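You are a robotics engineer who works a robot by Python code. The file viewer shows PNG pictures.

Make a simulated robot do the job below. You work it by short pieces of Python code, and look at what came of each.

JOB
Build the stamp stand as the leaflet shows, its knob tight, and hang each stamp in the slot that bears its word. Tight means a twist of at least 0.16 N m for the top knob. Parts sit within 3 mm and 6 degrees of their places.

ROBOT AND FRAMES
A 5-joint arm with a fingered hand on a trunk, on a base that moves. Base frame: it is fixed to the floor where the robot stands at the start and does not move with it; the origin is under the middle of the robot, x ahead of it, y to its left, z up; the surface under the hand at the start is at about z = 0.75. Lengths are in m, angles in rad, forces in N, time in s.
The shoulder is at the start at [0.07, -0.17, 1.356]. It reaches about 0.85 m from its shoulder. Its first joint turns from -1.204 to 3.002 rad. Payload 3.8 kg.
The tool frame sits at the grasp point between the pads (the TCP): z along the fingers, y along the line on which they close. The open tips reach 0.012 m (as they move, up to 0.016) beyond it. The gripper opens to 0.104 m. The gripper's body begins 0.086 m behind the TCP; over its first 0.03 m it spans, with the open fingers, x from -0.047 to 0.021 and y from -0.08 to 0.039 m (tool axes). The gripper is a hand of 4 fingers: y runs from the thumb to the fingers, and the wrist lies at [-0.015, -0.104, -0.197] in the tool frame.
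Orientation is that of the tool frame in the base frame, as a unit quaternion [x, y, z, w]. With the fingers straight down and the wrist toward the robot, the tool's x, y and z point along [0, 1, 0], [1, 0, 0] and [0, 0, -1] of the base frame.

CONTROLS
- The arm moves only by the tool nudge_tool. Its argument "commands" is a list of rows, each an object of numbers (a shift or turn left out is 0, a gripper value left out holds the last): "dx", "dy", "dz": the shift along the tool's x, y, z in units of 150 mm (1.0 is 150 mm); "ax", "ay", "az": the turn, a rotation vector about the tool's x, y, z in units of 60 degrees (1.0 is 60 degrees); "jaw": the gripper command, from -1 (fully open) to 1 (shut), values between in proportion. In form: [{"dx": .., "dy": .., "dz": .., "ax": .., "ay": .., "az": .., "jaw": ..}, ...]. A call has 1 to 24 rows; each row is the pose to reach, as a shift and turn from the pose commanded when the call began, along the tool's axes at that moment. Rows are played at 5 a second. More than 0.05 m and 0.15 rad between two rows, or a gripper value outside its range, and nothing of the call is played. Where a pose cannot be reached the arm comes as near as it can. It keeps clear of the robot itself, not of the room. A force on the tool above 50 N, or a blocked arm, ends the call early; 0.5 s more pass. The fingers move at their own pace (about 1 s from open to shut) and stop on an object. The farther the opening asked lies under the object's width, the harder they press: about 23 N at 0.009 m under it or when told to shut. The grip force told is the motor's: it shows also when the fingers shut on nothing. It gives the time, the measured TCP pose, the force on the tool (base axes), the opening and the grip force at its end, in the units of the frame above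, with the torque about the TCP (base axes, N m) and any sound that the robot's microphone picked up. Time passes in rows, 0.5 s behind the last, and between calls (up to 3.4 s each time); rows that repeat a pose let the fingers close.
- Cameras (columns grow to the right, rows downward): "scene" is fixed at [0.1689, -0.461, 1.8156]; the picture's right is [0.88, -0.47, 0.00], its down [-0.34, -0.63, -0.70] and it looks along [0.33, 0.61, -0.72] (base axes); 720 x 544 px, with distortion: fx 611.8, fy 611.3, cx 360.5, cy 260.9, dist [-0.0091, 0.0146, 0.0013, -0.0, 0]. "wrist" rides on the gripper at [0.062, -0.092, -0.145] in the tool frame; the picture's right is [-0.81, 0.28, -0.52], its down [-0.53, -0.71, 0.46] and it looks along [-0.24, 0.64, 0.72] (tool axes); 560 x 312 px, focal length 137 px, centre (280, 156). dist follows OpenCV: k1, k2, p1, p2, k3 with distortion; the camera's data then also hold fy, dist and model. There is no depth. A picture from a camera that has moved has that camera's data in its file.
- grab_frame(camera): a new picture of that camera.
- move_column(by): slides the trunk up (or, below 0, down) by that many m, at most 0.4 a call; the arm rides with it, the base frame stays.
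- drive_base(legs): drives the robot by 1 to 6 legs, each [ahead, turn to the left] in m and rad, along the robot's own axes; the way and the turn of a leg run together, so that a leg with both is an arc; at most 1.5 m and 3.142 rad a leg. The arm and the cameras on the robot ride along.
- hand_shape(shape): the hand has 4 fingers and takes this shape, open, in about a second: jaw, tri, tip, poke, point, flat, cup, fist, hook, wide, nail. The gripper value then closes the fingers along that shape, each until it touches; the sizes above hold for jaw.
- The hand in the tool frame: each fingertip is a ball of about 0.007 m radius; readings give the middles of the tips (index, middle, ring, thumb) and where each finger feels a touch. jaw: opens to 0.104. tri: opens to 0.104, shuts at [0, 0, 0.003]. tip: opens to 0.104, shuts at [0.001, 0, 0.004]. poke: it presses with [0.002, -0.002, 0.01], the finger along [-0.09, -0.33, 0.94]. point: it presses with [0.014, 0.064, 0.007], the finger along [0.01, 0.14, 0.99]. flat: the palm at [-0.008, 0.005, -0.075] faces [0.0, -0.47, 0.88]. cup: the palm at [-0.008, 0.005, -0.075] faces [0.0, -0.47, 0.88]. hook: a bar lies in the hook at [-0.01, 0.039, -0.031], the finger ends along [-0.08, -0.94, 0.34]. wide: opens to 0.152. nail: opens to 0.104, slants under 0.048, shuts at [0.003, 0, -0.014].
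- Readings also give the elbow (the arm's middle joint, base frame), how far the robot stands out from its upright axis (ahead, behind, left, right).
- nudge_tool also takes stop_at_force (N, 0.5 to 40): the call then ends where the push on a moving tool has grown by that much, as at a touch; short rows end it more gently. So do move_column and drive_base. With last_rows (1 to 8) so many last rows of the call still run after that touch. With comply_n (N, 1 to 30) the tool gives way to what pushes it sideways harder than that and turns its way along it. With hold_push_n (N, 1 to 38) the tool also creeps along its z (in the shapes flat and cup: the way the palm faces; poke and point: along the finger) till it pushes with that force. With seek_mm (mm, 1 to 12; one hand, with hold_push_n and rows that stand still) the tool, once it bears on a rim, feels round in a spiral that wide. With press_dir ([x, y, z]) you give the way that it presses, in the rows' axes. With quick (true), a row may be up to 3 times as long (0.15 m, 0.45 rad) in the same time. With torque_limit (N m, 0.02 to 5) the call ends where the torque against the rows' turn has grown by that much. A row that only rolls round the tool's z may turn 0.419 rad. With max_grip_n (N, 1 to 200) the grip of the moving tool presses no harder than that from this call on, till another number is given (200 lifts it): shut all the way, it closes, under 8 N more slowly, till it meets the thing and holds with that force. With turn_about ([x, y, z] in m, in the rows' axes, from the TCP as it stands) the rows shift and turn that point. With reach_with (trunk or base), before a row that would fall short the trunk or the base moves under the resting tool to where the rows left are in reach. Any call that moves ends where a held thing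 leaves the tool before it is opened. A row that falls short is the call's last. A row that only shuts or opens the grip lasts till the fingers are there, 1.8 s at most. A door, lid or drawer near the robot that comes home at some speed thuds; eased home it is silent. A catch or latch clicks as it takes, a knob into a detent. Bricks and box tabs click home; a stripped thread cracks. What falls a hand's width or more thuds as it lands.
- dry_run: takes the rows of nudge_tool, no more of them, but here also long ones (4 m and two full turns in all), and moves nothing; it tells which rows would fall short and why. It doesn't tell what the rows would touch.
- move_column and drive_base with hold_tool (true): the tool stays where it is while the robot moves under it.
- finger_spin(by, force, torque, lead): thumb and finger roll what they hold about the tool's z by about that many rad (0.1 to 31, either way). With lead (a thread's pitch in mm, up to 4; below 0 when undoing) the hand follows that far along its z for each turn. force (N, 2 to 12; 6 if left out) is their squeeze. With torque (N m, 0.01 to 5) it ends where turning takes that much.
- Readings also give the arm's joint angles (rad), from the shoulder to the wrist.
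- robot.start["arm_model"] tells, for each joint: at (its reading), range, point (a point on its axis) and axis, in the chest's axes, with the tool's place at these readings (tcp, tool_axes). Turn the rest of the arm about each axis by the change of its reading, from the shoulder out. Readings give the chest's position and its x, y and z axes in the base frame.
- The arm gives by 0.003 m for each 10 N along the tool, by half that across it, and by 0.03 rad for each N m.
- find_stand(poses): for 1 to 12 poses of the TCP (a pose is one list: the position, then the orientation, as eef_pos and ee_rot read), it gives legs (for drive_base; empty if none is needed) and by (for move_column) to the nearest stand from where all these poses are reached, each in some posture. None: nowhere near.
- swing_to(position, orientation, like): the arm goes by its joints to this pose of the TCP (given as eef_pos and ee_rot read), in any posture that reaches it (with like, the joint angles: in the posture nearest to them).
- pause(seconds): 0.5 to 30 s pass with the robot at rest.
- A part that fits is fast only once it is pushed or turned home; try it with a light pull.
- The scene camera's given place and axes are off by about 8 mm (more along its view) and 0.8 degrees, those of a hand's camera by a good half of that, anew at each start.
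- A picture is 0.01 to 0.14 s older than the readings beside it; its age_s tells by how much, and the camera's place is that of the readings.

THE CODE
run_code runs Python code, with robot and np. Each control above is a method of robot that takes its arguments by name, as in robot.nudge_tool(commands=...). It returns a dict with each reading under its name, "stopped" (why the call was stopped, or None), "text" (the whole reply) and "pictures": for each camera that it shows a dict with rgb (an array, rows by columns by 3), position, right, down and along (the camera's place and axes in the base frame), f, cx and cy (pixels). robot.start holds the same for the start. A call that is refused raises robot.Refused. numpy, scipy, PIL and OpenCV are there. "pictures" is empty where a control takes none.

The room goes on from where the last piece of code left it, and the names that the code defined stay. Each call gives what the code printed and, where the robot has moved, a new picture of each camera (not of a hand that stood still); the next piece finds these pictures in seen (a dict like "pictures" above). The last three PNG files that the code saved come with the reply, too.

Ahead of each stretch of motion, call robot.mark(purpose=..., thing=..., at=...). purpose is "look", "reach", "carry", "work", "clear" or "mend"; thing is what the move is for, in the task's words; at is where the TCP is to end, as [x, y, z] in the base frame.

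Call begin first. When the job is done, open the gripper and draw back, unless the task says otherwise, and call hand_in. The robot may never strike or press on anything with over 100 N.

Request:
begin()

```text
The code runs in /workdir/runs/start0.
clock: 0.0
eef_pos: [0.4071, -0.2618, 1.0293]
ee_rot: [0.707, 0.707, 0.0, 0.0]
ft_force: [-0.4, -0.2, -0.3]
wrist_torque: [0.01, 0.04, 0.0]
finger_gap: 0.1035
finger_force: 0.0
shape: jaw
fingertips: [[0.0063, 0.0583, 0.0029], [-0.0107, 0.0592, 0.004], [-0.0276, 0.0594, -0.0001], [-0.0008, -0.0589, 0.0013]]
joint angles: [-0.925, 2.354, 0.0, 2.396, 0.0, -0.826, 2.354]
elbow: [0.28, -0.4116, 1.4757]
trunk travel left (down, up): [-0.808, 0.132]
robot x, y, heading: [0.0005, 0.0006, -0.002]
stands out: [0.483, 0.272, 0.309, 0.489]
chest position: [-0.0003, -0.0005, 1.3562]
chest axes: [[1.0, 0.0, 0.0], [0.0, 1.0, 0.0002], [0.0, -0.0002, 1.0]]
at 0 s; pictures: scene, wrist
```

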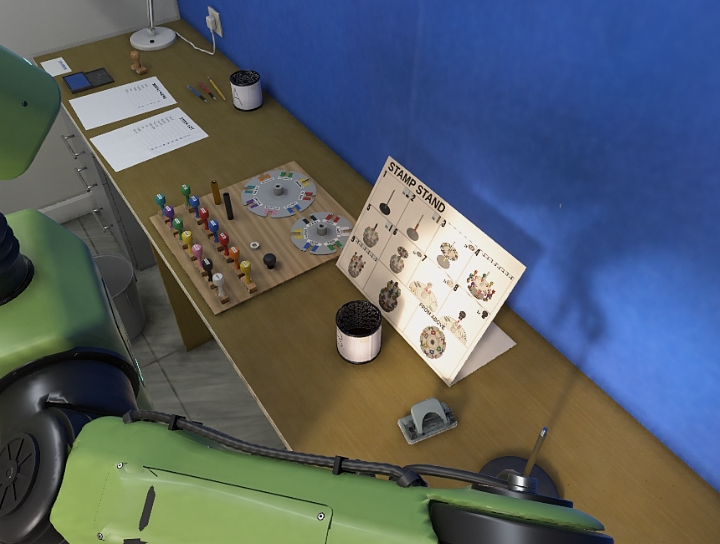

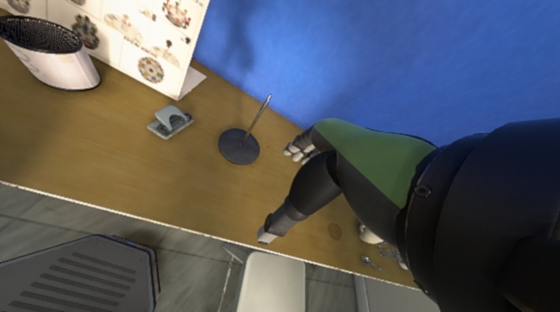

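```python
import cv2, json
from PIL import Image
print(robot.start.keys())
for k,v in robot.start.items():
    if k!='pictures': print(k, v)
P=robot.start['pictures']
for c in P:
    print(c,{k:v for k,v in P[c].items() if k!='rgb'})
def crop(img,x0,y0,x1,y1,s,name):
    im=Image.fromarray(img[y0:y1,x0:x1]).resize((int((x1-x0)*s),int((y1-y0)*s)),Image.LANCZOS); im.save(name)
crop(P['scene']['rgb'],325,145,535,395,5,'a.png')
crop(P['scene']['rgb'],140,150,360,320,6,'b.png')
```

```text
dict_keys(['stopped', 'text', 'clock', 'eef_pos', 'ee_rot', 'ft_force', 'wrist_torque', 'finger_gap', 'finger_force', 'shape', 'fingertips', 'joint angles', 'elbow', 'trunk travel left (down, up)', 'robot x, y, heading', 'stands out', 'chest position', 'chest axes', 'pictures', 'arm_model'])
stopped None
text clock: 0.0
eef_pos: [0.4071, -0.2618, 1.0293]
ee_rot: [0.707, 0.707, 0.0, 0.0]
ft_force: [-0.4, -0.2, -0.3]
wrist_torque: [0.01, 0.04, 0.0]
finger_gap: 0.1035
finger_force: 0.0
shape: jaw
fingertips: [[0.0063, 0.0583, 0.0029], [-0.0107, 0.0592, 0.004], [-0.0276, 0.0594, -0.0001], [-0.0008, -0.0589, 0.0013]]
joint angles: [-0.925, 2.354, 0.0, 2.396, 0.0, -0.826, 2.354]
elbow: [0.28, -0.4116, 1.4757]
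trunk travel left (down, up): [-0.808, 0.132]
robot x, y, heading: [0.0005, 0.0006, -0.002]
stands out: [0.483, 0.272, 0.309, 0.489]
chest position: [-0.0003, -0.0005, 1.3562]
chest axes: [[1.0, 0.0, 0.0], [0.0, 1.0, 0.0002], [0.0, -0.0002, 1.0]]
clock 0.0
eef_pos [0.4071, -0.2618, 1.0293]
ee_rot [0.707, 0.707, 0.0, 0.0]
ft_force [-0.4, -0.2, -0.3]
wrist_torque [0.01, 0.04, 0.0]
finger_gap 0.1035
finger_force 0.0
shape jaw
fingertips [[0.0063, 0.0583, 0.0029], [-0.0107, 0.0592, 0.004], [-0.0276, 0.0594, -0.0001], [-0.0008, -0.0589, 0.0013]]
joint angles [-0.925, 2.354, 0.0, 2.396, 0.0, -0.826, 2.354]
elbow [0.28, -0.4116, 1.4757]
trunk travel left (down, up) [-0.808, 0.132]
robot x, y, heading [0.0005, 0.0006, -0.002]
stands out [0.483, 0.272, 0.309, 0.489]
chest position [-0.0003, -0.0005, 1.3562]
chest axes [[1.0, 0.0, 0.0], [0.0, 1.0, 0.0002], [0.0, -0.0002, 1.0]]
arm_model {'at': [-0.92485, 2.35462, 0.0, 2.39546, 0.0, -0.82467, 2.35445], 'range': [[-1.15192, 2.96706], [-0.40143, 2.56563], [0.0, 0.0], [0.03491, 2.51327], [0.0, 0.0], [-2.00713, 2.00713], [-3.00197, 3.00197]], 'point': [[0.0699, -0.1001, 0.0001], [0.0699, -0.1693, 0.0001], [0.1274, -0.2414, 0.0434], [0.2792, -0.4097, 0.1208], [0.3031, -0.3768, 0.0345], [0.3021, -0.2766, -0.1302], [0.3352, -0.2766, -0.1741]], 'axis': [[0.0, -1.0, 0.0002], [-0.602, 0.0002, 0.7985], [0.0, 0.0, 0.0], [0.5655, 0.7061, 0.4262], [0.0, 0.0, 0.0], [0.5655, 0.7061, 0.4262], [0.6019, -0.0001, -0.7986]], 'slides': [False, False, False, False, False, False, False], 'tcp': [0.4066, -0.2616, -0.3274], 'tool_axes': [[-0.0001, 1.0, -0.0002], [1.0, 0.0001, 0.0001], [0.0001, -0.0002, -1.0]]}
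scene {'position': array([ 0.1689, -0.461 ,  1.8156]), 'right': array([ 0.8824, -0.4705,  0.    ]), 'down': array([-0.3375, -0.633 , -0.6968]), 'along': array([ 0.3278,  0.6149, -0.7173]), 'f': 611.8, 'cx': 360.5, 'cy': 260.9, 'fy': 611.3, 'dist': array([-0.0091,  0.0146,  0.0013, -0.    ,  0.    ]), 'model': 'radial', 'age_s': 0.063}
wrist {'position': array([ 0.314 , -0.1987,  1.1735]), 'right': array([ 0.2744, -0.8104,  0.5176]), 'down': array([-0.7133, -0.5326, -0.4556]), 'along': array([ 0.6449, -0.2441, -0.7242]), 'f': 137.0, 'cx': 280.0, 'cy': 156.0, 'age_s': 0.041}
at 0 s; pictures: a.png, b.png
```

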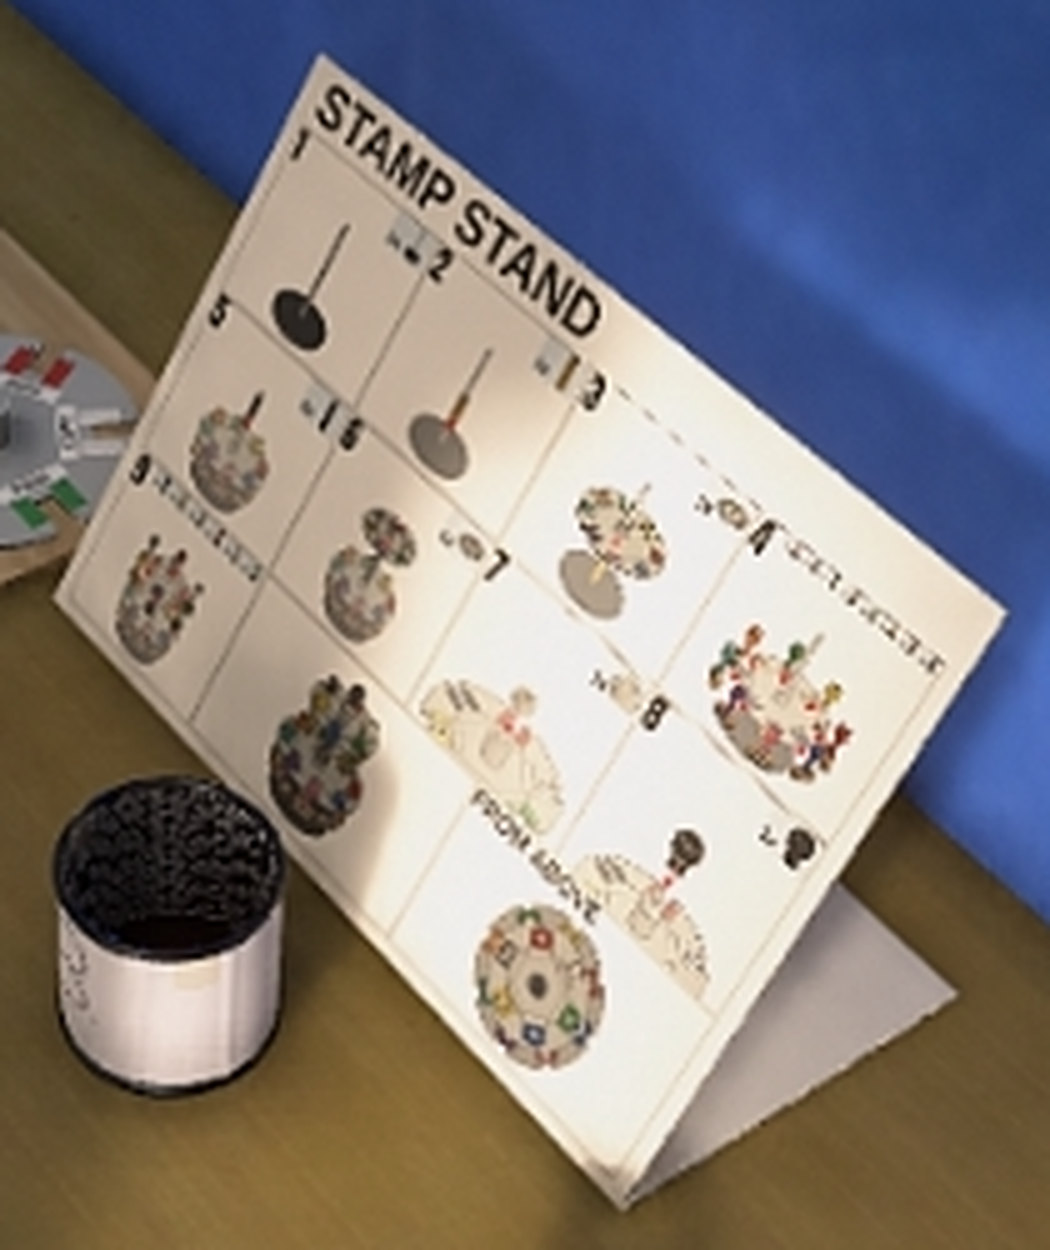

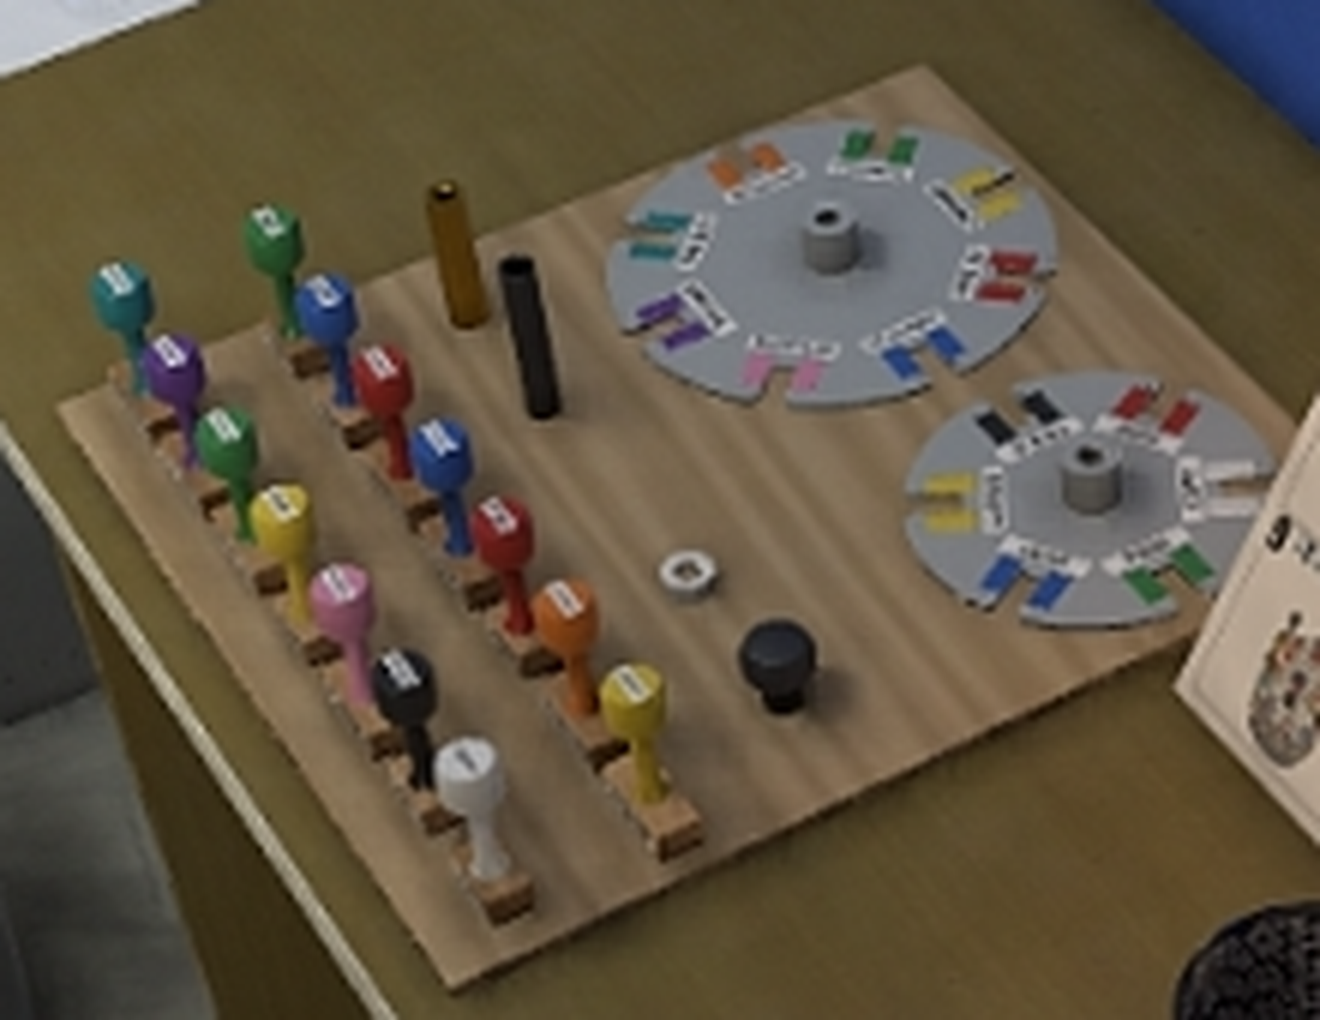

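```python
from scipy.spatial.transform import Rotation as Rot
import time
def grab(cam,n=1):
    acc=None
    for i in range(n):
        r=robot.grab_frame(camera=cam)
        p=r['pictures'][cam]
        acc=p['rgb'].astype(np.float32) if acc is None else acc+p['rgb']
    p=dict(p); p['rgb']=np.clip(acc/n+0.5,0,255).astype(np.uint8); p['f32']=acc/n
    return p
t=time.time()
S0=grab('scene',12); W0=grab('wrist',8)
print(time.time()-t)
def Rcam(p): return np.array([p['right'],p['down'],p['along']]).T
def ray(p,u,v):
    fy=p.get('fy',p['f'])
    if 'dist' in p:
        K=np.array([[p['f'],0,p['cx']],[0,fy,p['cy']],[0,0,1]])
        x,y=cv2.undistortPoints(np.array([[[u,v]]],float),K,np.array(p['dist']))[0,0]
    else: x=(u-p['cx'])/p['f']; y=(v-p['cy'])/fy
    d=Rcam(p)@np.array([x,y,1]); return d/np.linalg.norm(d)
def onz(p,u,v,z):
    d=ray(p,u,v); o=np.array(p['position']); return o+d*(z-o[2])/d[2]
def proj(p,X):
    X=np.asarray(X,float); sh=X.shape[:-1]
    c=(X.reshape(-1,3)-p['position'])@Rcam(p)
    x=c[:,0]/c[:,2]; y=c[:,1]/c[:,2]
    if 'dist' in p:
        k1,k2,p1,p2,k3=p['dist']; r2=x*x+y*y; rad=1+k1*r2+k2*r2**2+k3*r2**3
        x,y=x*rad+2*p1*x*y+p2*(r2+2*x*x), y*rad+p1*(r2+2*y*y)+2*p2*x*y
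    return np.stack([x*p['f']+p['cx'],y*p.get('fy',p['f'])+p['cy']],-1).reshape(sh+(2,))
def ortho(p,x0,x1,y0,y1,z,res=0.0005):
    # picture: up = +x, left = +y
    xs=np.arange(x1,x0,-res); ys=np.arange(y1,y0,-res)
    X=np.stack(np.broadcast_arrays(xs[:,None],ys[None,:],np.full((1,1),z)),-1)
    uv=proj(p,X).astype(np.float32)
    return cv2.remap(p['rgb'],uv[...,0],uv[...,1],cv2.INTER_CUBIC)
for n,uv in dict(tray1=(149.5,218),tray2=(294,161),tray3=(215.5,315),bigw=(278,193),smallw=(322,233),washer=(254.5,246),knob=(270.5,268),cup=(359,349),punch=(427,425),base=(520,485),leafL=(336,264),leafR=(449,386),edge1=(290,450),edge2=(125,200)).items():
    print(n,onz(S0,*uv,0.755).round(3))
print('base from wrist',onz(W0,239,147,0.755))
src=np.float32([[389,156],[526,267],[450,386],[336,264]])
Hh=cv2.getPerspectiveTransform(src,np.float32([[0,0],[1400,0],[1400,1000],[0,1000]]))
Image.fromarray(cv2.warpPerspective(S0['rgb'],Hh,(1400,1000),flags=cv2.INTER_LANCZOS4)).save('a.png')
Image.fromarray(ortho(S0,0.2,0.8,0.2,0.8,0.76)).save('b.png')
crop(W0['rgb'],0,0,300,200,4,'c.png')
```

```text
11.92452073097229
tray1 [0.243 0.844 0.755]
tray2 [0.673 0.892 0.755]
tray3 [0.29  0.452 0.755]
bigw [0.577 0.78  0.755]
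smallw [0.614 0.581 0.755]
washer [0.446 0.617 0.755]
knob [0.453 0.529 0.755]
cup [0.528 0.22  0.755]
punch [0.56  0.001 0.755]
base [ 0.642 -0.177  0.755]
leafL [0.597 0.467 0.755]
leafR [0.646 0.054 0.755]
edge1 [0.307 0.077 0.755]
edge2 [0.204 0.947 0.755]
base from wrist [ 0.61445034 -0.18223111  0.755     ]
at 0 s; pictures: a.png, b.png, c.png
```

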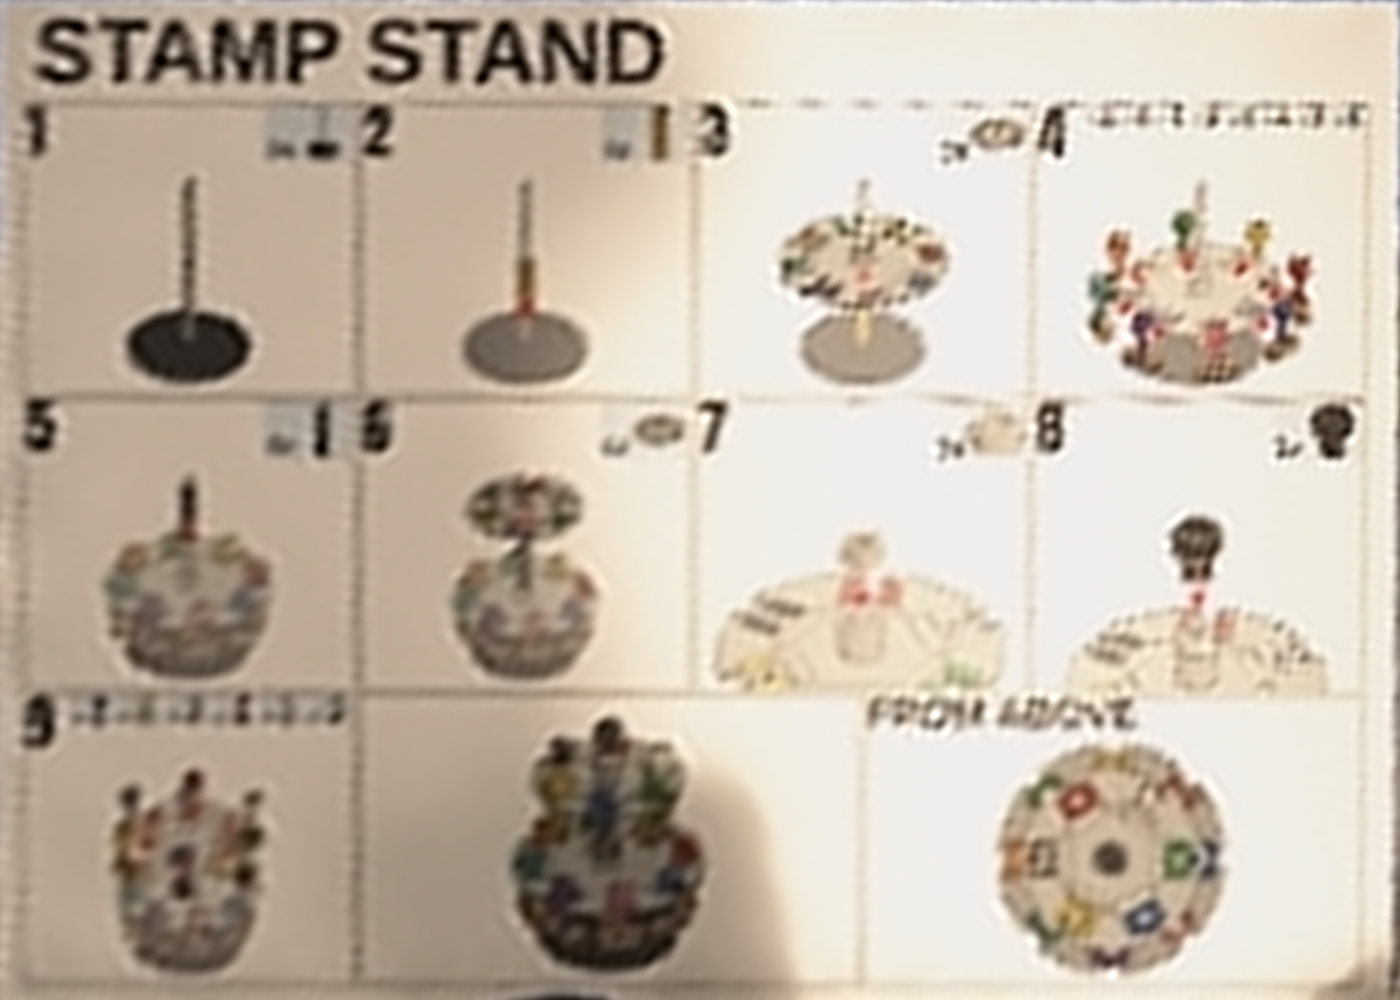

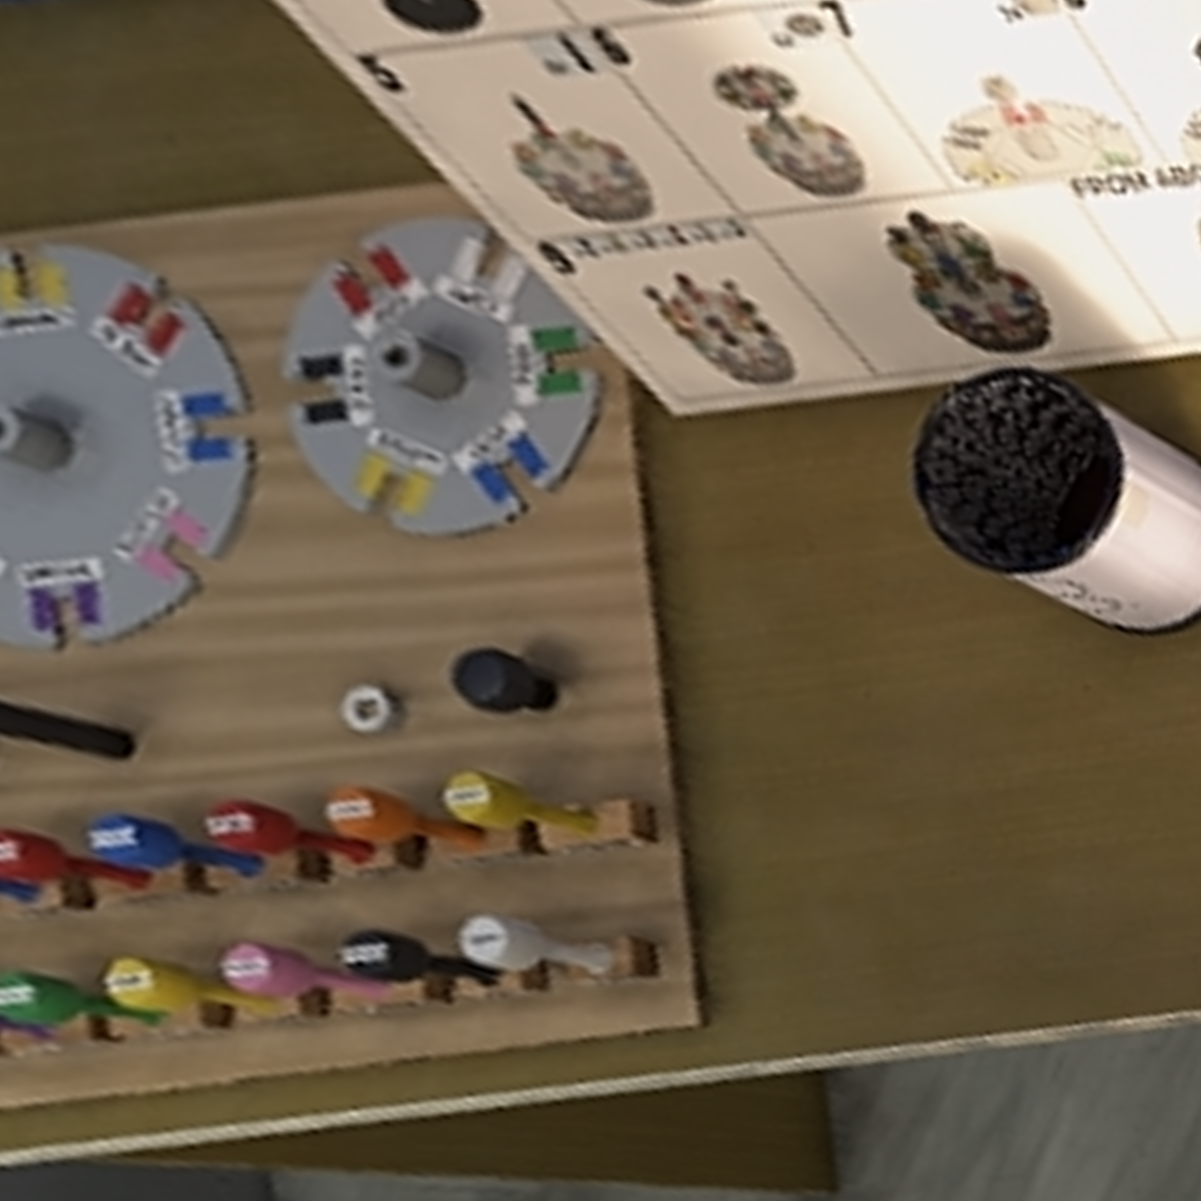

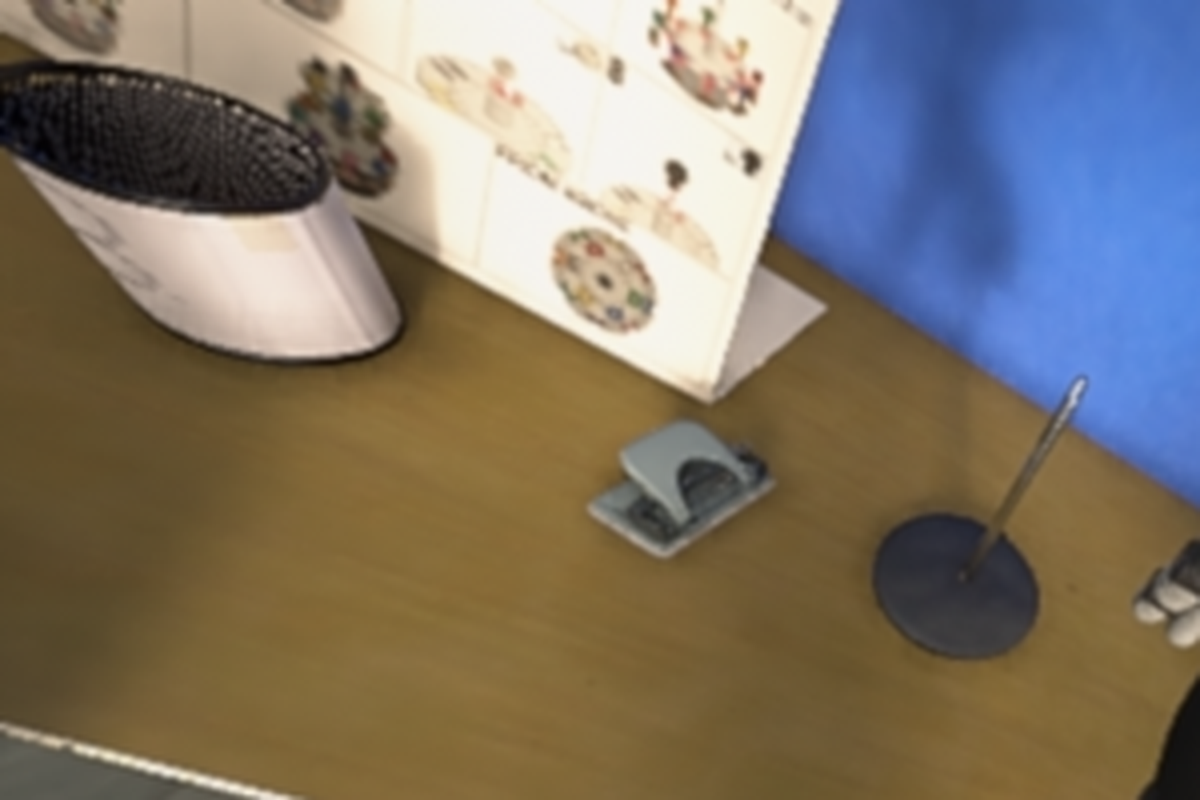

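```python
from scipy.optimize import least_squares
np.set_printoptions(precision=4,suppress=True,linewidth=160)
AM=robot.start['arm_model']
IDX=[0,1,3,5,6]
Q0=np.array(AM['at'])[IDX]; PT=np.array(AM['point'])[IDX]; AX=np.array(AM['axis'])[IDX]; AX/=np.linalg.norm(AX,axis=1)[:,None]
LIM=np.array(AM['range'])[IDX]
TCP0=np.array(AM['tcp']); RT0=Rot.from_matrix(np.array(AM['tool_axes']).T).as_matrix()
def rotm(a,t):
    K=np.array([[0,-a[2],a[1]],[a[2],0,-a[0]],[-a[1],a[0],0]]); return np.eye(3)+np.sin(t)*K+(1-np.cos(t))*K@K
def fk(q,full=False):
    R=np.eye(3); t=np.zeros(3); pts=[];axs=[]
    for i in range(5):
        pts.append(R@PT[i]+t); axs.append(R@AX[i])
        Ri=rotm(AX[i],q[i]-Q0[i]); t=R@(PT[i]-Ri@PT[i])+t; R=R@Ri
    if full: return R@TCP0+t,R@RT0,np.array(pts),np.array(axs)
    return R@TCP0+t,R@RT0
print(fk(np.zeros(5),True))
print(robot.dry_run(commands=[{'dy':1.0},{'dy':1.0,'dx':0.5},{'dz':0.5},{'az':0.5},{'az':-0.5}])['text'])
```

```text
(array([ 0.0348, -0.1545, -0.8433]), array([[ 0.0002,  0.7988, -0.6016],
       [ 1.    , -0.0002, -0.    ],
       [-0.0002, -0.6016, -0.7988]]), array([[ 0.0699, -0.1001,  0.0001],
       [ 0.0699, -0.1693,  0.0001],
       [ 0.0996, -0.1694, -0.3394],
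       [ 0.07  , -0.1695, -0.6229],
       [ 0.07  , -0.1695, -0.6779]]), array([[ 0.    , -1.    ,  0.0002],
       [-1.    ,  0.    , -0.0001],
       [-0.0001, -1.    ,  0.0002],
       [-0.0001, -1.    ,  0.0002],
       [ 0.0002, -0.0002, -1.    ]]))
would fall short: row 1, 2, 3, 4, 5 (row 1: joint 2 at its end (1 is at the shoulder); short by 0.1 m and 0.0 rad; no clear posture reaches the last pose from here; it does with the tool turned by [0.14, -0.227, 0.0] rad about the base axes; with reach_with the robot looks for a place from which the rows are in reach)
fingertips at the last pose, as now bent (base frame): [[0.454, -0.228, 1.025], [0.463, -0.242, 1.024], [0.472, -0.257, 1.028], [0.356, -0.291, 1.026]]
at 0 s; pictures: scene, wrist
```

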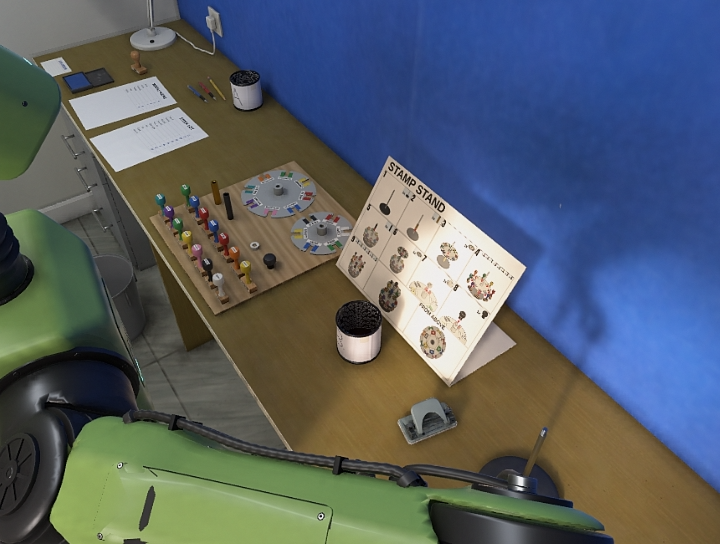

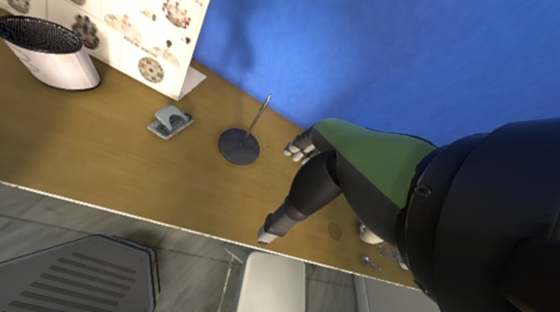

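```python
def Rz(a): return rotm(np.array([0,0,1.]),a)
RDOWN=np.array([[0,1,0],[1,0,0],[0,0,-1.]]).T
def Rtool(yaw,tilt=0,pitch=0):
    # yaw of tool y about vertical; tilt about tool y (up leans to tool +x), pitch about tool x
    return Rz(yaw)@RDOWN@rotm(np.array([1.,0,0]),pitch)@rotm(np.array([0,1.,0]),tilt)
print(Rtool(0,0.4).T@np.array([0,0,1]))
pz,Rzr,ptz,axz=fk(np.zeros(5),True)
SH=ptz[1].copy(); WT=Rzr.T@(ptz[3]-pz); A7=Rzr.T@axz[4]; print(WT,A7)
EU=ptz[2]-SH; FU=ptz[3]-ptz[2]; print(EU,FU)
LF=np.linalg.norm(FU)
def wrap(a): return (a+np.pi)%(2*np.pi)-np.pi
def ik_branches(p,R):
    # chest frame; returns list of (residual, q)
    W=p+R@WT-SH; a=R@A7
    n=np.cross(W,a); nn=np.linalg.norm(n)
    if nn<1e-9: return []
    n/=nn; out=[]
    for s in (1,-1):
        m=s*n  # elbow axis = R1R2(0,-1,0)
        for t in (1,-1):
            h=np.hypot(m[0],m[2]); q2=np.arctan2(t*h,-m[1])
            if h<1e-9: out.append((np.nan,None)); continue
            # R2 about -x: (0,-1,0)->(0,-cos,sin); R1 about -y: z->(-sin,0,cos)
            q1=np.arctan2(-m[0]*t,m[2]*t)
            R12=rotm(np.array([0,-1.,0]),q1)@rotm(np.array([-1.,0,0]),q2)
            w=R12.T@W-EU; res=np.linalg.norm(w)-LF
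            ang=lambda v: np.arctan2(v[0],-v[2])
            q4=wrap(ang(w)-ang(FU)); q6=wrap(ang(R12.T@a)-q4)
            Rr=(R12@rotm(np.array([0,-1.,0]),q4+q6)).T@R@Rzr.T
            q7=-np.arctan2(Rr[1,0],Rr[0,0])
            out.append((res,np.array([q1,q2,q4,q6,q7])))
    return out
print(ik_branches(TCP0,RT0))
def inlim(q,m=0.0): return q is not None and np.all(q>=LIM[:,0]+m) and np.all(q<=LIM[:,1]-m)
def yaw_solutions(p,tilt=0,pitch=0,n=181,m=0.03):
    ys=np.linspace(-np.pi,np.pi,n); B=[ik_branches(p,Rtool(y,tilt,pitch)) for y in ys]; out=[]
    for i in range(n-1):
        for b in range(4):
            r0,q0=B[i][b]; r1,q1=B[i+1][b]
            if q0 is None or q1 is None: continue
            if r0*r1<0:
                lo,hi=ys[i],ys[i+1]
                for _ in range(14):
                    mid=(lo+hi)/2; r,q=ik_branches(p,Rtool(mid,tilt,pitch))[b]
                    if r*r0>0: lo=mid
                    else: hi=mid
                if abs(r)<0.002 and inlim(q,m): out.append((mid,q))
    return out
for dz in (-0.55,-0.4,-0.25):
  print('dz',dz)
  for x in (0.7,0.55,0.4,0.2,0.0):
    print('  x',x,end=': ')
    for y in (0.1,-0.05,-0.2,-0.35,-0.5,-0.65,-0.8):
        s=yaw_solutions(np.array([x,y,dz]),n=91)
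        print('%18s'%(','.join('%d(%s)'%(np.degrees(a),'%.1f'%q[0]) for a,q in s)),end='|')
    print()
for n,uv,z in [('panel foot',(188,350),0),('panel foot2',(212,338),0),('drawers',(120,270),0),('drawers2',(152,262),0),('bin',(125,335),0)]: print(n,onz(S0,*uv,z))
for uv in [(100,235),(155,250),(158,290),(0,262)]: print('base',onz(W0,*uv,0.2),onz(W0,*uv,0.3))
for uv in [(250,253),(305,262),(236,310),(305,310),(225,247),(355,277)]: print('white',onz(W0,*uv,0.45),onz(W0,*uv,0.0))
for uv in [(0,181),(225,240),(430,292)]: print('edge',onz(W0,*uv,0.75))
crop(W0['rgb'],0,150,560,312,2.5,'a.png')
```

```text
[ 0.3894  0.     -0.9211]
[-0.015  -0.1045 -0.1972] [-0.      0.6018  0.7986]
[ 0.0297 -0.0001 -0.3395] [-0.0296 -0.     -0.2835]
[(np.float64(-9.505244017482539e-05), array([-0.925 ,  2.355 ,  2.3954, -0.8247,  2.3546])), (np.float64(0.27707078497189447), array([ 2.2166, -2.355 , -2.5294,  0.9585,  2.3546])), (np.float64(0.0468406748670544), array([ 2.2166,  0.7866, -2.069 ,  0.4983, -0.787 ])), (np.float64(0.25070048257435945), array([-0.925 , -0.7866,  2.8345, -1.2636, -0.787 ]))]
dz -0.55
  x 0.7:                   |                  |                  |                  |                  |                  |                  |
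  x 0.55:                   |                  |                  |          -29(0.2)|          -51(0.4)|                  |                  |
  x 0.4:                   |                  |                  |                  |         -69(-0.1)|          -96(0.4)|                  |
  x 0.2:                   |                  |          -1(-0.9)|           4(-1.0)| -76(-0.8),8(-1.0)|                  |                  |
  x 0.0:                   |         147(-0.9)|                  |        -137(-1.0)|                  |         -11(-0.8)|                  |
dz -0.4
  x 0.7:            31(1.0)|           14(0.7)|                  |          -26(0.8)|                  |                  |                  |
  x 0.55:                   |           20(0.3)|           -8(0.3)|          -38(0.3)|          -65(0.4)|          -72(0.8)|                  |
  x 0.4:                   |          25(-0.1)|         -10(-0.2)|         -52(-0.1)|          26(-0.9)|-137(0.6),-28(-1.1)|                  |
  x 0.2:                   |                  |                  |                  |                  |          40(-1.1)|         -46(-1.0)|
  x 0.0:                   |                  |                  |                  |                  |                  |         -42(-0.9)|
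dz -0.25
  x 0.7:                   |           15(0.9)|           -7(0.9)|          -28(0.9)|          -41(1.1)|                  |                  |
  x 0.55:                   |           23(0.6)|          -10(0.5)| -44(0.6),16(-0.8)| -72(0.7),13(-0.8)|-78(0.9),-20(-1.1)|                  |
  x 0.4:                   |                  |          49(-0.6)|                  |                  |          31(-0.9)|          -96(1.0)|
  x 0.2:                   |                  |                  |                  |                  |                  |-159(0.9),-12(-0.9)|
  x 0.0:                   |                  |                  |                  |                  |                  |          -25(2.2)|
panel foot [0.2348 0.9923 0.    ]
panel foot2 [ 0.329   1.0033 -0.    ]
drawers [0.108  1.5123 0.    ]
drawers2 [0.2353 1.4958 0.    ]
bin [ 0.0489  1.1685 -0.    ]
base [0.2399 0.1012 0.2   ] [0.2475 0.0704 0.3   ]
base [ 0.2528 -0.1149  0.2   ] [ 0.2591 -0.1235  0.3   ]
base [ 0.1366 -0.2246  0.2   ] [ 0.1548 -0.2219  0.3   ]
base [0.1006 0.2574 0.2   ] [0.1226 0.2106 0.3   ]
white [ 0.3638 -0.4754  0.45  ] [ 0.3947 -0.6476  0.    ]
white [ 0.4194 -0.791   0.45  ] [ 0.4849 -1.1593  0.    ]
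white [ 0.1876 -0.4992  0.45  ] [ 0.109  -0.6861  0.    ]
white [ 0.2463 -0.8264  0.45  ] [ 0.2042 -1.2168  0.    ]
white [ 0.3497 -0.3584  0.45  ] [ 0.3719 -0.4577  0.    ]
white [ 0.4557 -1.1924  0.45  ] [ 0.5438 -1.8105  0.    ]
edge [0.3035 0.0999 0.75  ]
edge [ 0.348  -0.2845  0.75  ]
edge [ 0.4788 -1.3517  0.75  ]
at 0 s; pictures: a.png
```

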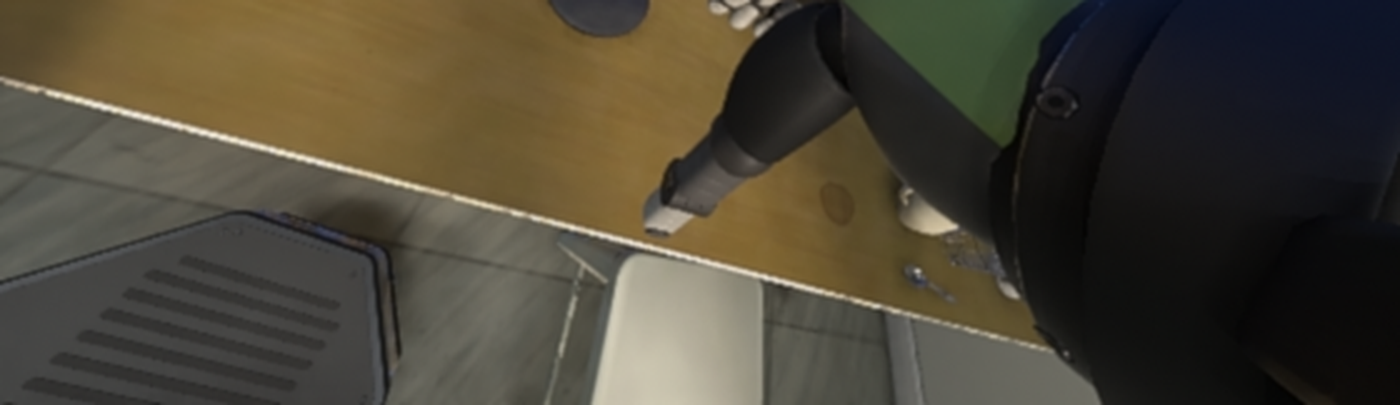

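```python
def tri(obs):
    A=np.zeros((3,3)); b=np.zeros(3)
    for p,uv in obs:
        d=ray(p,*uv); M=np.eye(3)-np.outer(d,d); A+=M; b+=M@p['position']
    X=np.linalg.solve(A,b); return X,[ (proj(p,X)-uv).round(1) for p,uv in obs]
def gridcrop(p,x0,y0,x1,y1,s,name,step=10,pts=None,gain=1.0,gamma=1.0):
    img=p['rgb'] if isinstance(p,dict) else p
    M=np.array([[s,0,(-x0+0.0)*s],[0,s,(-y0+0.0)*s]],float)
    if gamma!=1.0 or gain!=1.0: img=np.clip(255*gain*(img/255.)**gamma,0,255).astype(np.uint8)
    im=cv2.warpAffine(img,M,(int((x1-x0)*s),int((y1-y0)*s)),flags=cv2.INTER_LANCZOS4)
    if step:
      for x in range(int(np.ceil(x0/step))*step,int(x1),step):
        X=int((x-x0)*s); cv2.line(im,(X,0),(X,8),(255,255,0),1); cv2.putText(im,str(x),(X-12,20),0,0.4,(255,255,0),1)
      for y in range(int(np.ceil(y0/step))*step,int(y1),step):
        Y=int((y-y0)*s); cv2.line(im,(0,Y),(8,Y),(255,255,0),1); cv2.putText(im,str(y),(10,Y+4),0,0.4,(255,255,0),1)
    if pts is not None:
        for u,v in np.reshape(pts,(-1,2)):
            if np.isfinite(u) and abs(u)<1e4 and abs(v)<1e4: cv2.circle(im,(int(round((u-x0)*s)),int(round((v-y0)*s))),1,(255,0,255),-1)
    if name: Image.fromarray(im).save(name)
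    return im
gridcrop(S0,145,170,285,320,8,'a.png')
gridcrop(S0,230,155,360,265,10,'b.png')
gridcrop(S0,390,380,580,520,6,'c.png')
print(tri([(S0,(545,429)),(W0,(270,94.5))]))
print(tri([(S0,(449,386)),(W0,(177.5,100))]))
print(tri([(S0,(516,343)),(W0,(206.5,76.5))]))
print(tri([(S0,(410,445)),(W0,(165.5,139))]))
```

```text
(array([ 0.6278, -0.1842,  0.9864]), [array([-1. , -2.6]), array([0.8, 1.5])])
(array([0.643 , 0.0569, 0.7581]), [array([-1.8, -1.5]), array([1.6, 0.8])])
(array([0.8324, 0.0809, 0.7537]), [array([-1.5, -1.5]), array([1. , 0.8])])
(array([ 0.5139, -0.0067,  0.7384]), [array([-1.9, -2.2]), array([2.1, 0.9])])
at 0 s; pictures: a.png, b.png, c.png
```

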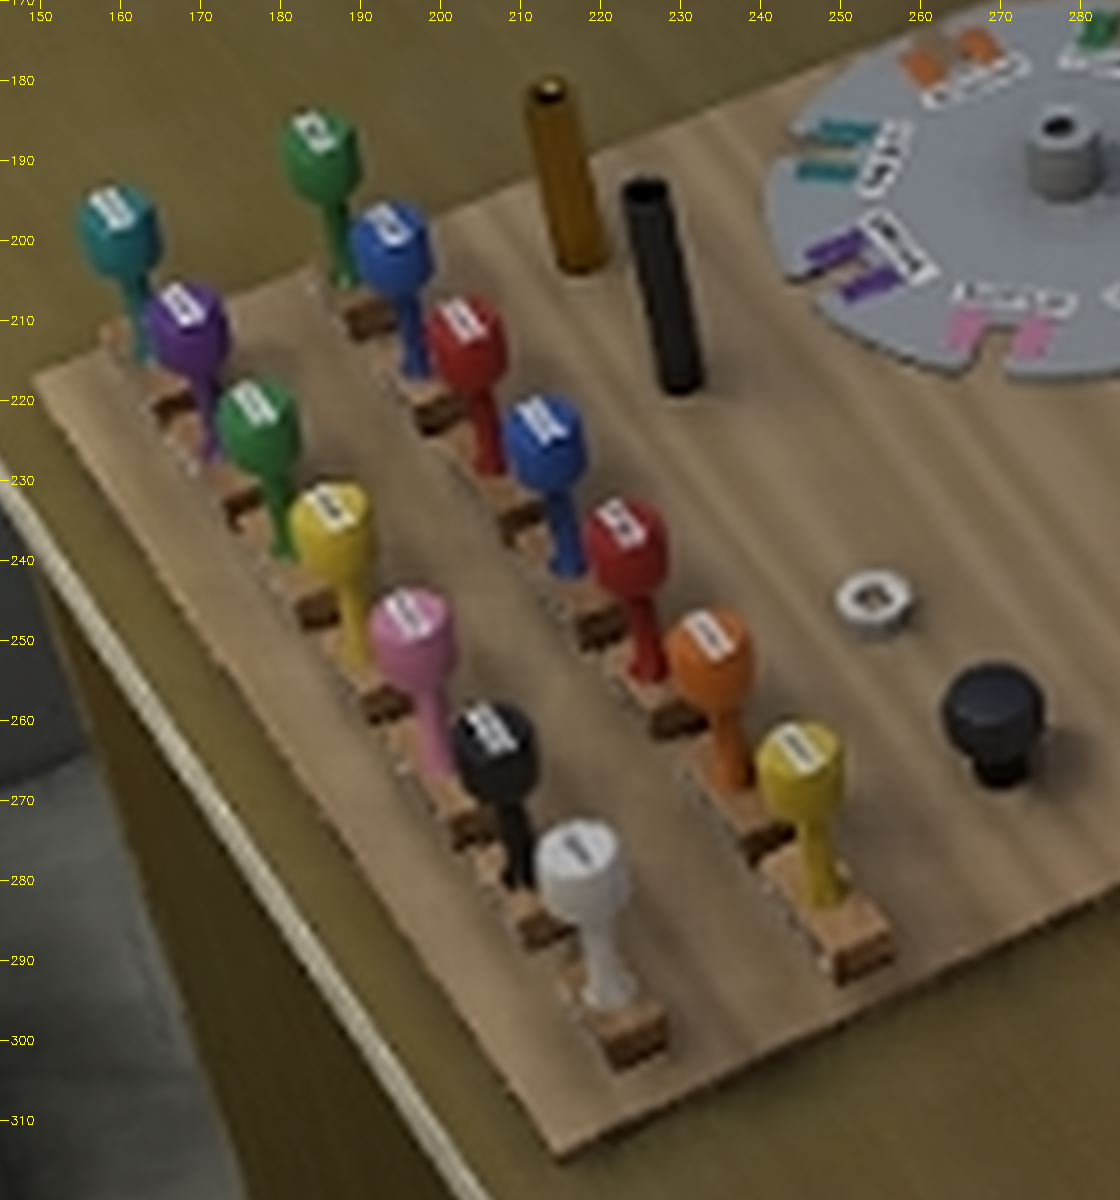

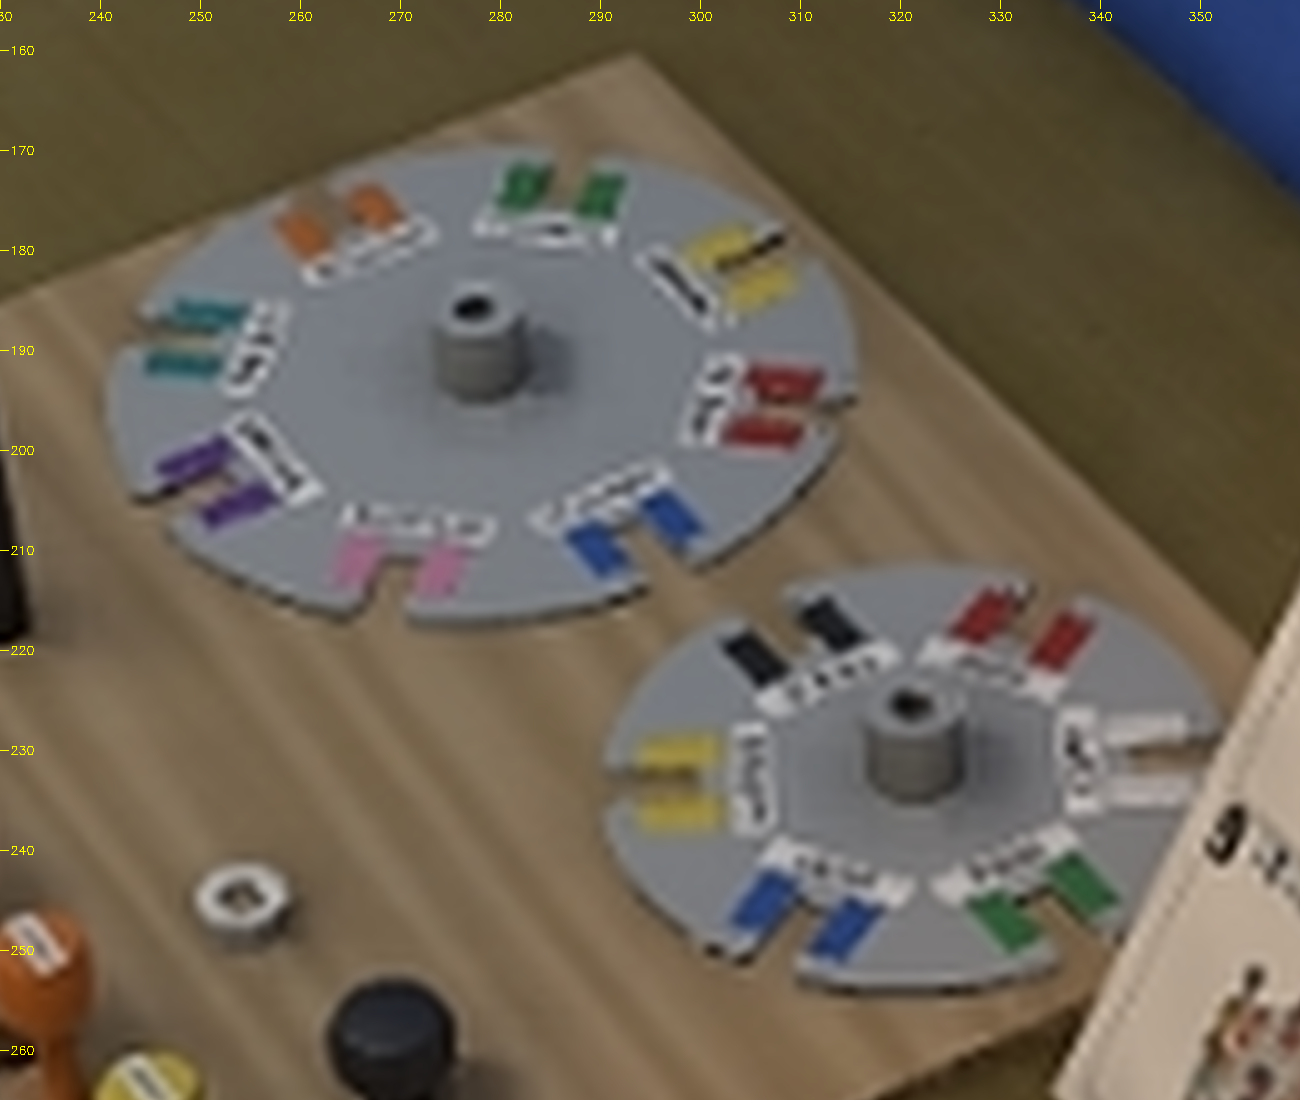

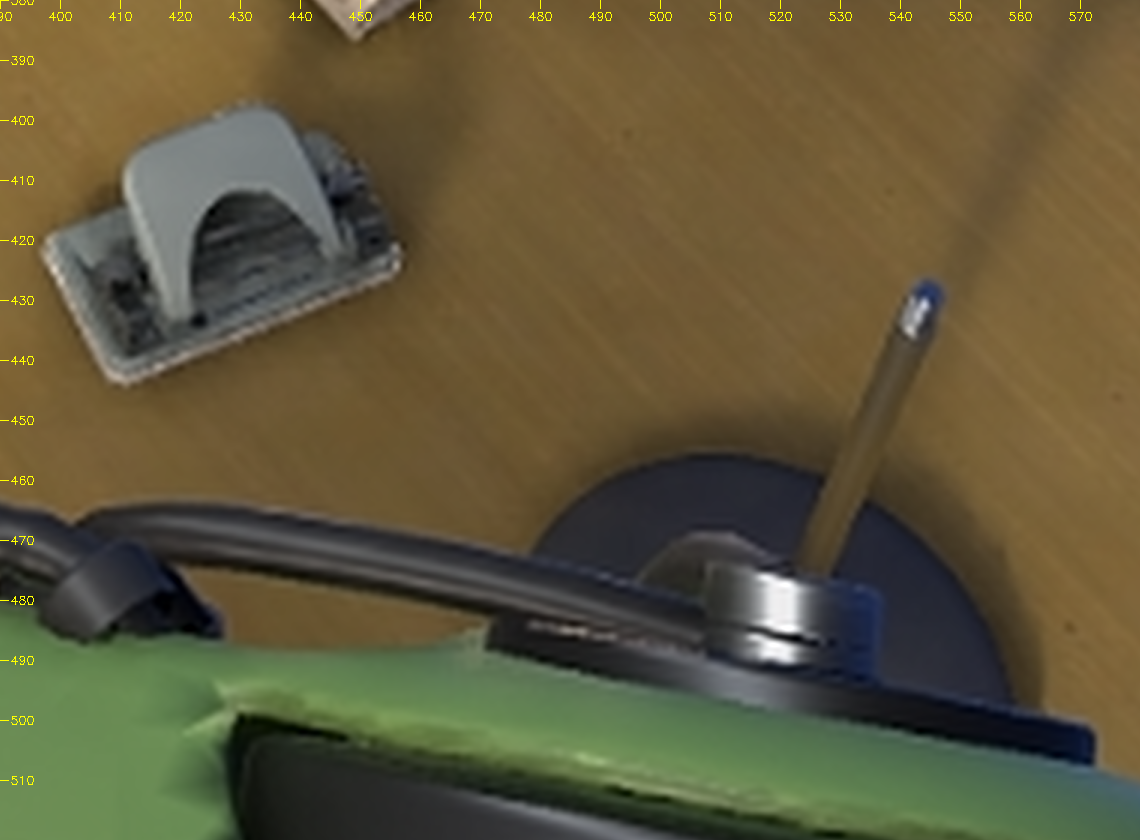

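```python
def height(p,b,t,z0):
    B=onz(p,*b,z0); zs=np.linspace(z0,z0+0.3,1201)
    uv=proj(p,np.stack([np.full_like(zs,B[0]),np.full_like(zs,B[1]),zs],1)); e=np.linalg.norm(uv-np.array(t),axis=1); i=e.argmin()
    return B.round(4),round(zs[i]-z0,4),round(e[i],2), 'mm/px',round(1000*((B-p['position'])@p['along'])/p['f'],2)
ZT=0.757
print('brass',height(S0,(217.5,202),(213.6,181.2),ZT))
print('black',height(S0,(230,217.2),(225.6,193.8),ZT))
print('bighub',height(S0,(278.2,192.2),(277.5,185.7),ZT+.003))
print('smallhub',height(S0,(321.5,232.2),(321,225.4),ZT+.003))
print('white st',height(S0,(221.6,297.5),(217.3,276.3),ZT))
print('yellow st',height(S0,(248.6,285.5),(244.8,263.6),ZT))
print('knob',height(S0,(270.3,266.3),(269,257),ZT))
print('washer',height(S0,(254.5,246.7),(254.2,244.6),ZT))
TOPS=dict(teal=(159.1,196),purple=(168,208),greenA=(176.8,220.3),yellowA=(186.1,233.3),pink=(196,247),black=(206.3,261),white=(217.3,276.3),
 greenB=(184.2,186.4),blueB1=(193.2,198),redB1=(202.8,210),blueB2=(212.6,222.6),redB2=(222.6,235.5),orange=(233.5,249.3),yellowB=(244.8,263.6))
ST={k:onz(S0,*v,ZT+0.075) for k,v in TOPS.items()}
for k,v in ST.items(): print(k,v)
for a,b in (((240.5,195),(315.8,190)),((290.4,233),(353,232))): print(np.linalg.norm(onz(S0,*a,.76)-onz(S0,*b,.76)))
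Image.fromarray(ortho(S0,0.45,0.72,0.47,0.9,0.76,0.0003)).save('a.png')
print('leaflet top',tri([(S0,(526,267)),(W0,(210,0))]))
```

```text
brass (array([0.4196, 0.8191, 0.757 ]), np.float64(0.0697), np.float64(0.64), 'mm/px', np.float64(2.66))
black (array([0.4284, 0.7455, 0.757 ]), np.float64(0.078), np.float64(0.38), 'mm/px', np.float64(2.59))
bighub (array([0.577 , 0.7772, 0.76  ]), np.float64(0.0222), np.float64(0.13), 'mm/px', np.float64(2.7))
smallhub (array([0.6121, 0.5793, 0.76  ]), np.float64(0.0232), np.float64(0.05), 'mm/px', np.float64(2.52))
white st (array([0.3184, 0.4929, 0.757 ]), np.float64(0.0705), np.float64(0.96), 'mm/px', np.float64(2.28))
yellow st (array([0.3859, 0.4985, 0.757 ]), np.float64(0.073), np.float64(0.51), 'mm/px', np.float64(2.32))
knob (array([0.4538, 0.5321, 0.757 ]), np.float64(0.0315), np.float64(0.15), 'mm/px', np.float64(2.39))
washer (array([0.4448, 0.6128, 0.757 ]), np.float64(0.007), np.float64(0.09), 'mm/px', np.float64(2.47))
teal [0.2804 0.8196 0.832 ]
purple [0.2874 0.764  0.832 ]
greenA [0.2936 0.7096 0.832 ]
yellowA [0.2999 0.6546 0.832 ]
pink [0.3065 0.5991 0.832 ]
black [0.3132 0.5447 0.832 ]
white [0.3198 0.4883 0.832 ]
greenB [0.347  0.8271 0.832 ]
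blueB1 [0.3534 0.7717 0.832 ]
redB1 [0.3604 0.7165 0.832 ]
blueB2 [0.3668 0.6612 0.832 ]
redB2 [0.373 0.607 0.832]
orange [0.3798 0.5514 0.832 ]
yellowB [0.3866 0.4964 0.832 ]
0.20253431041316955
0.15762219342550218
leaflet top (array([0.8037, 0.0859, 0.9984]), [array([-1.7, -1.2]), array([1.4, 1.4])])
at 0 s; pictures: a.png
```

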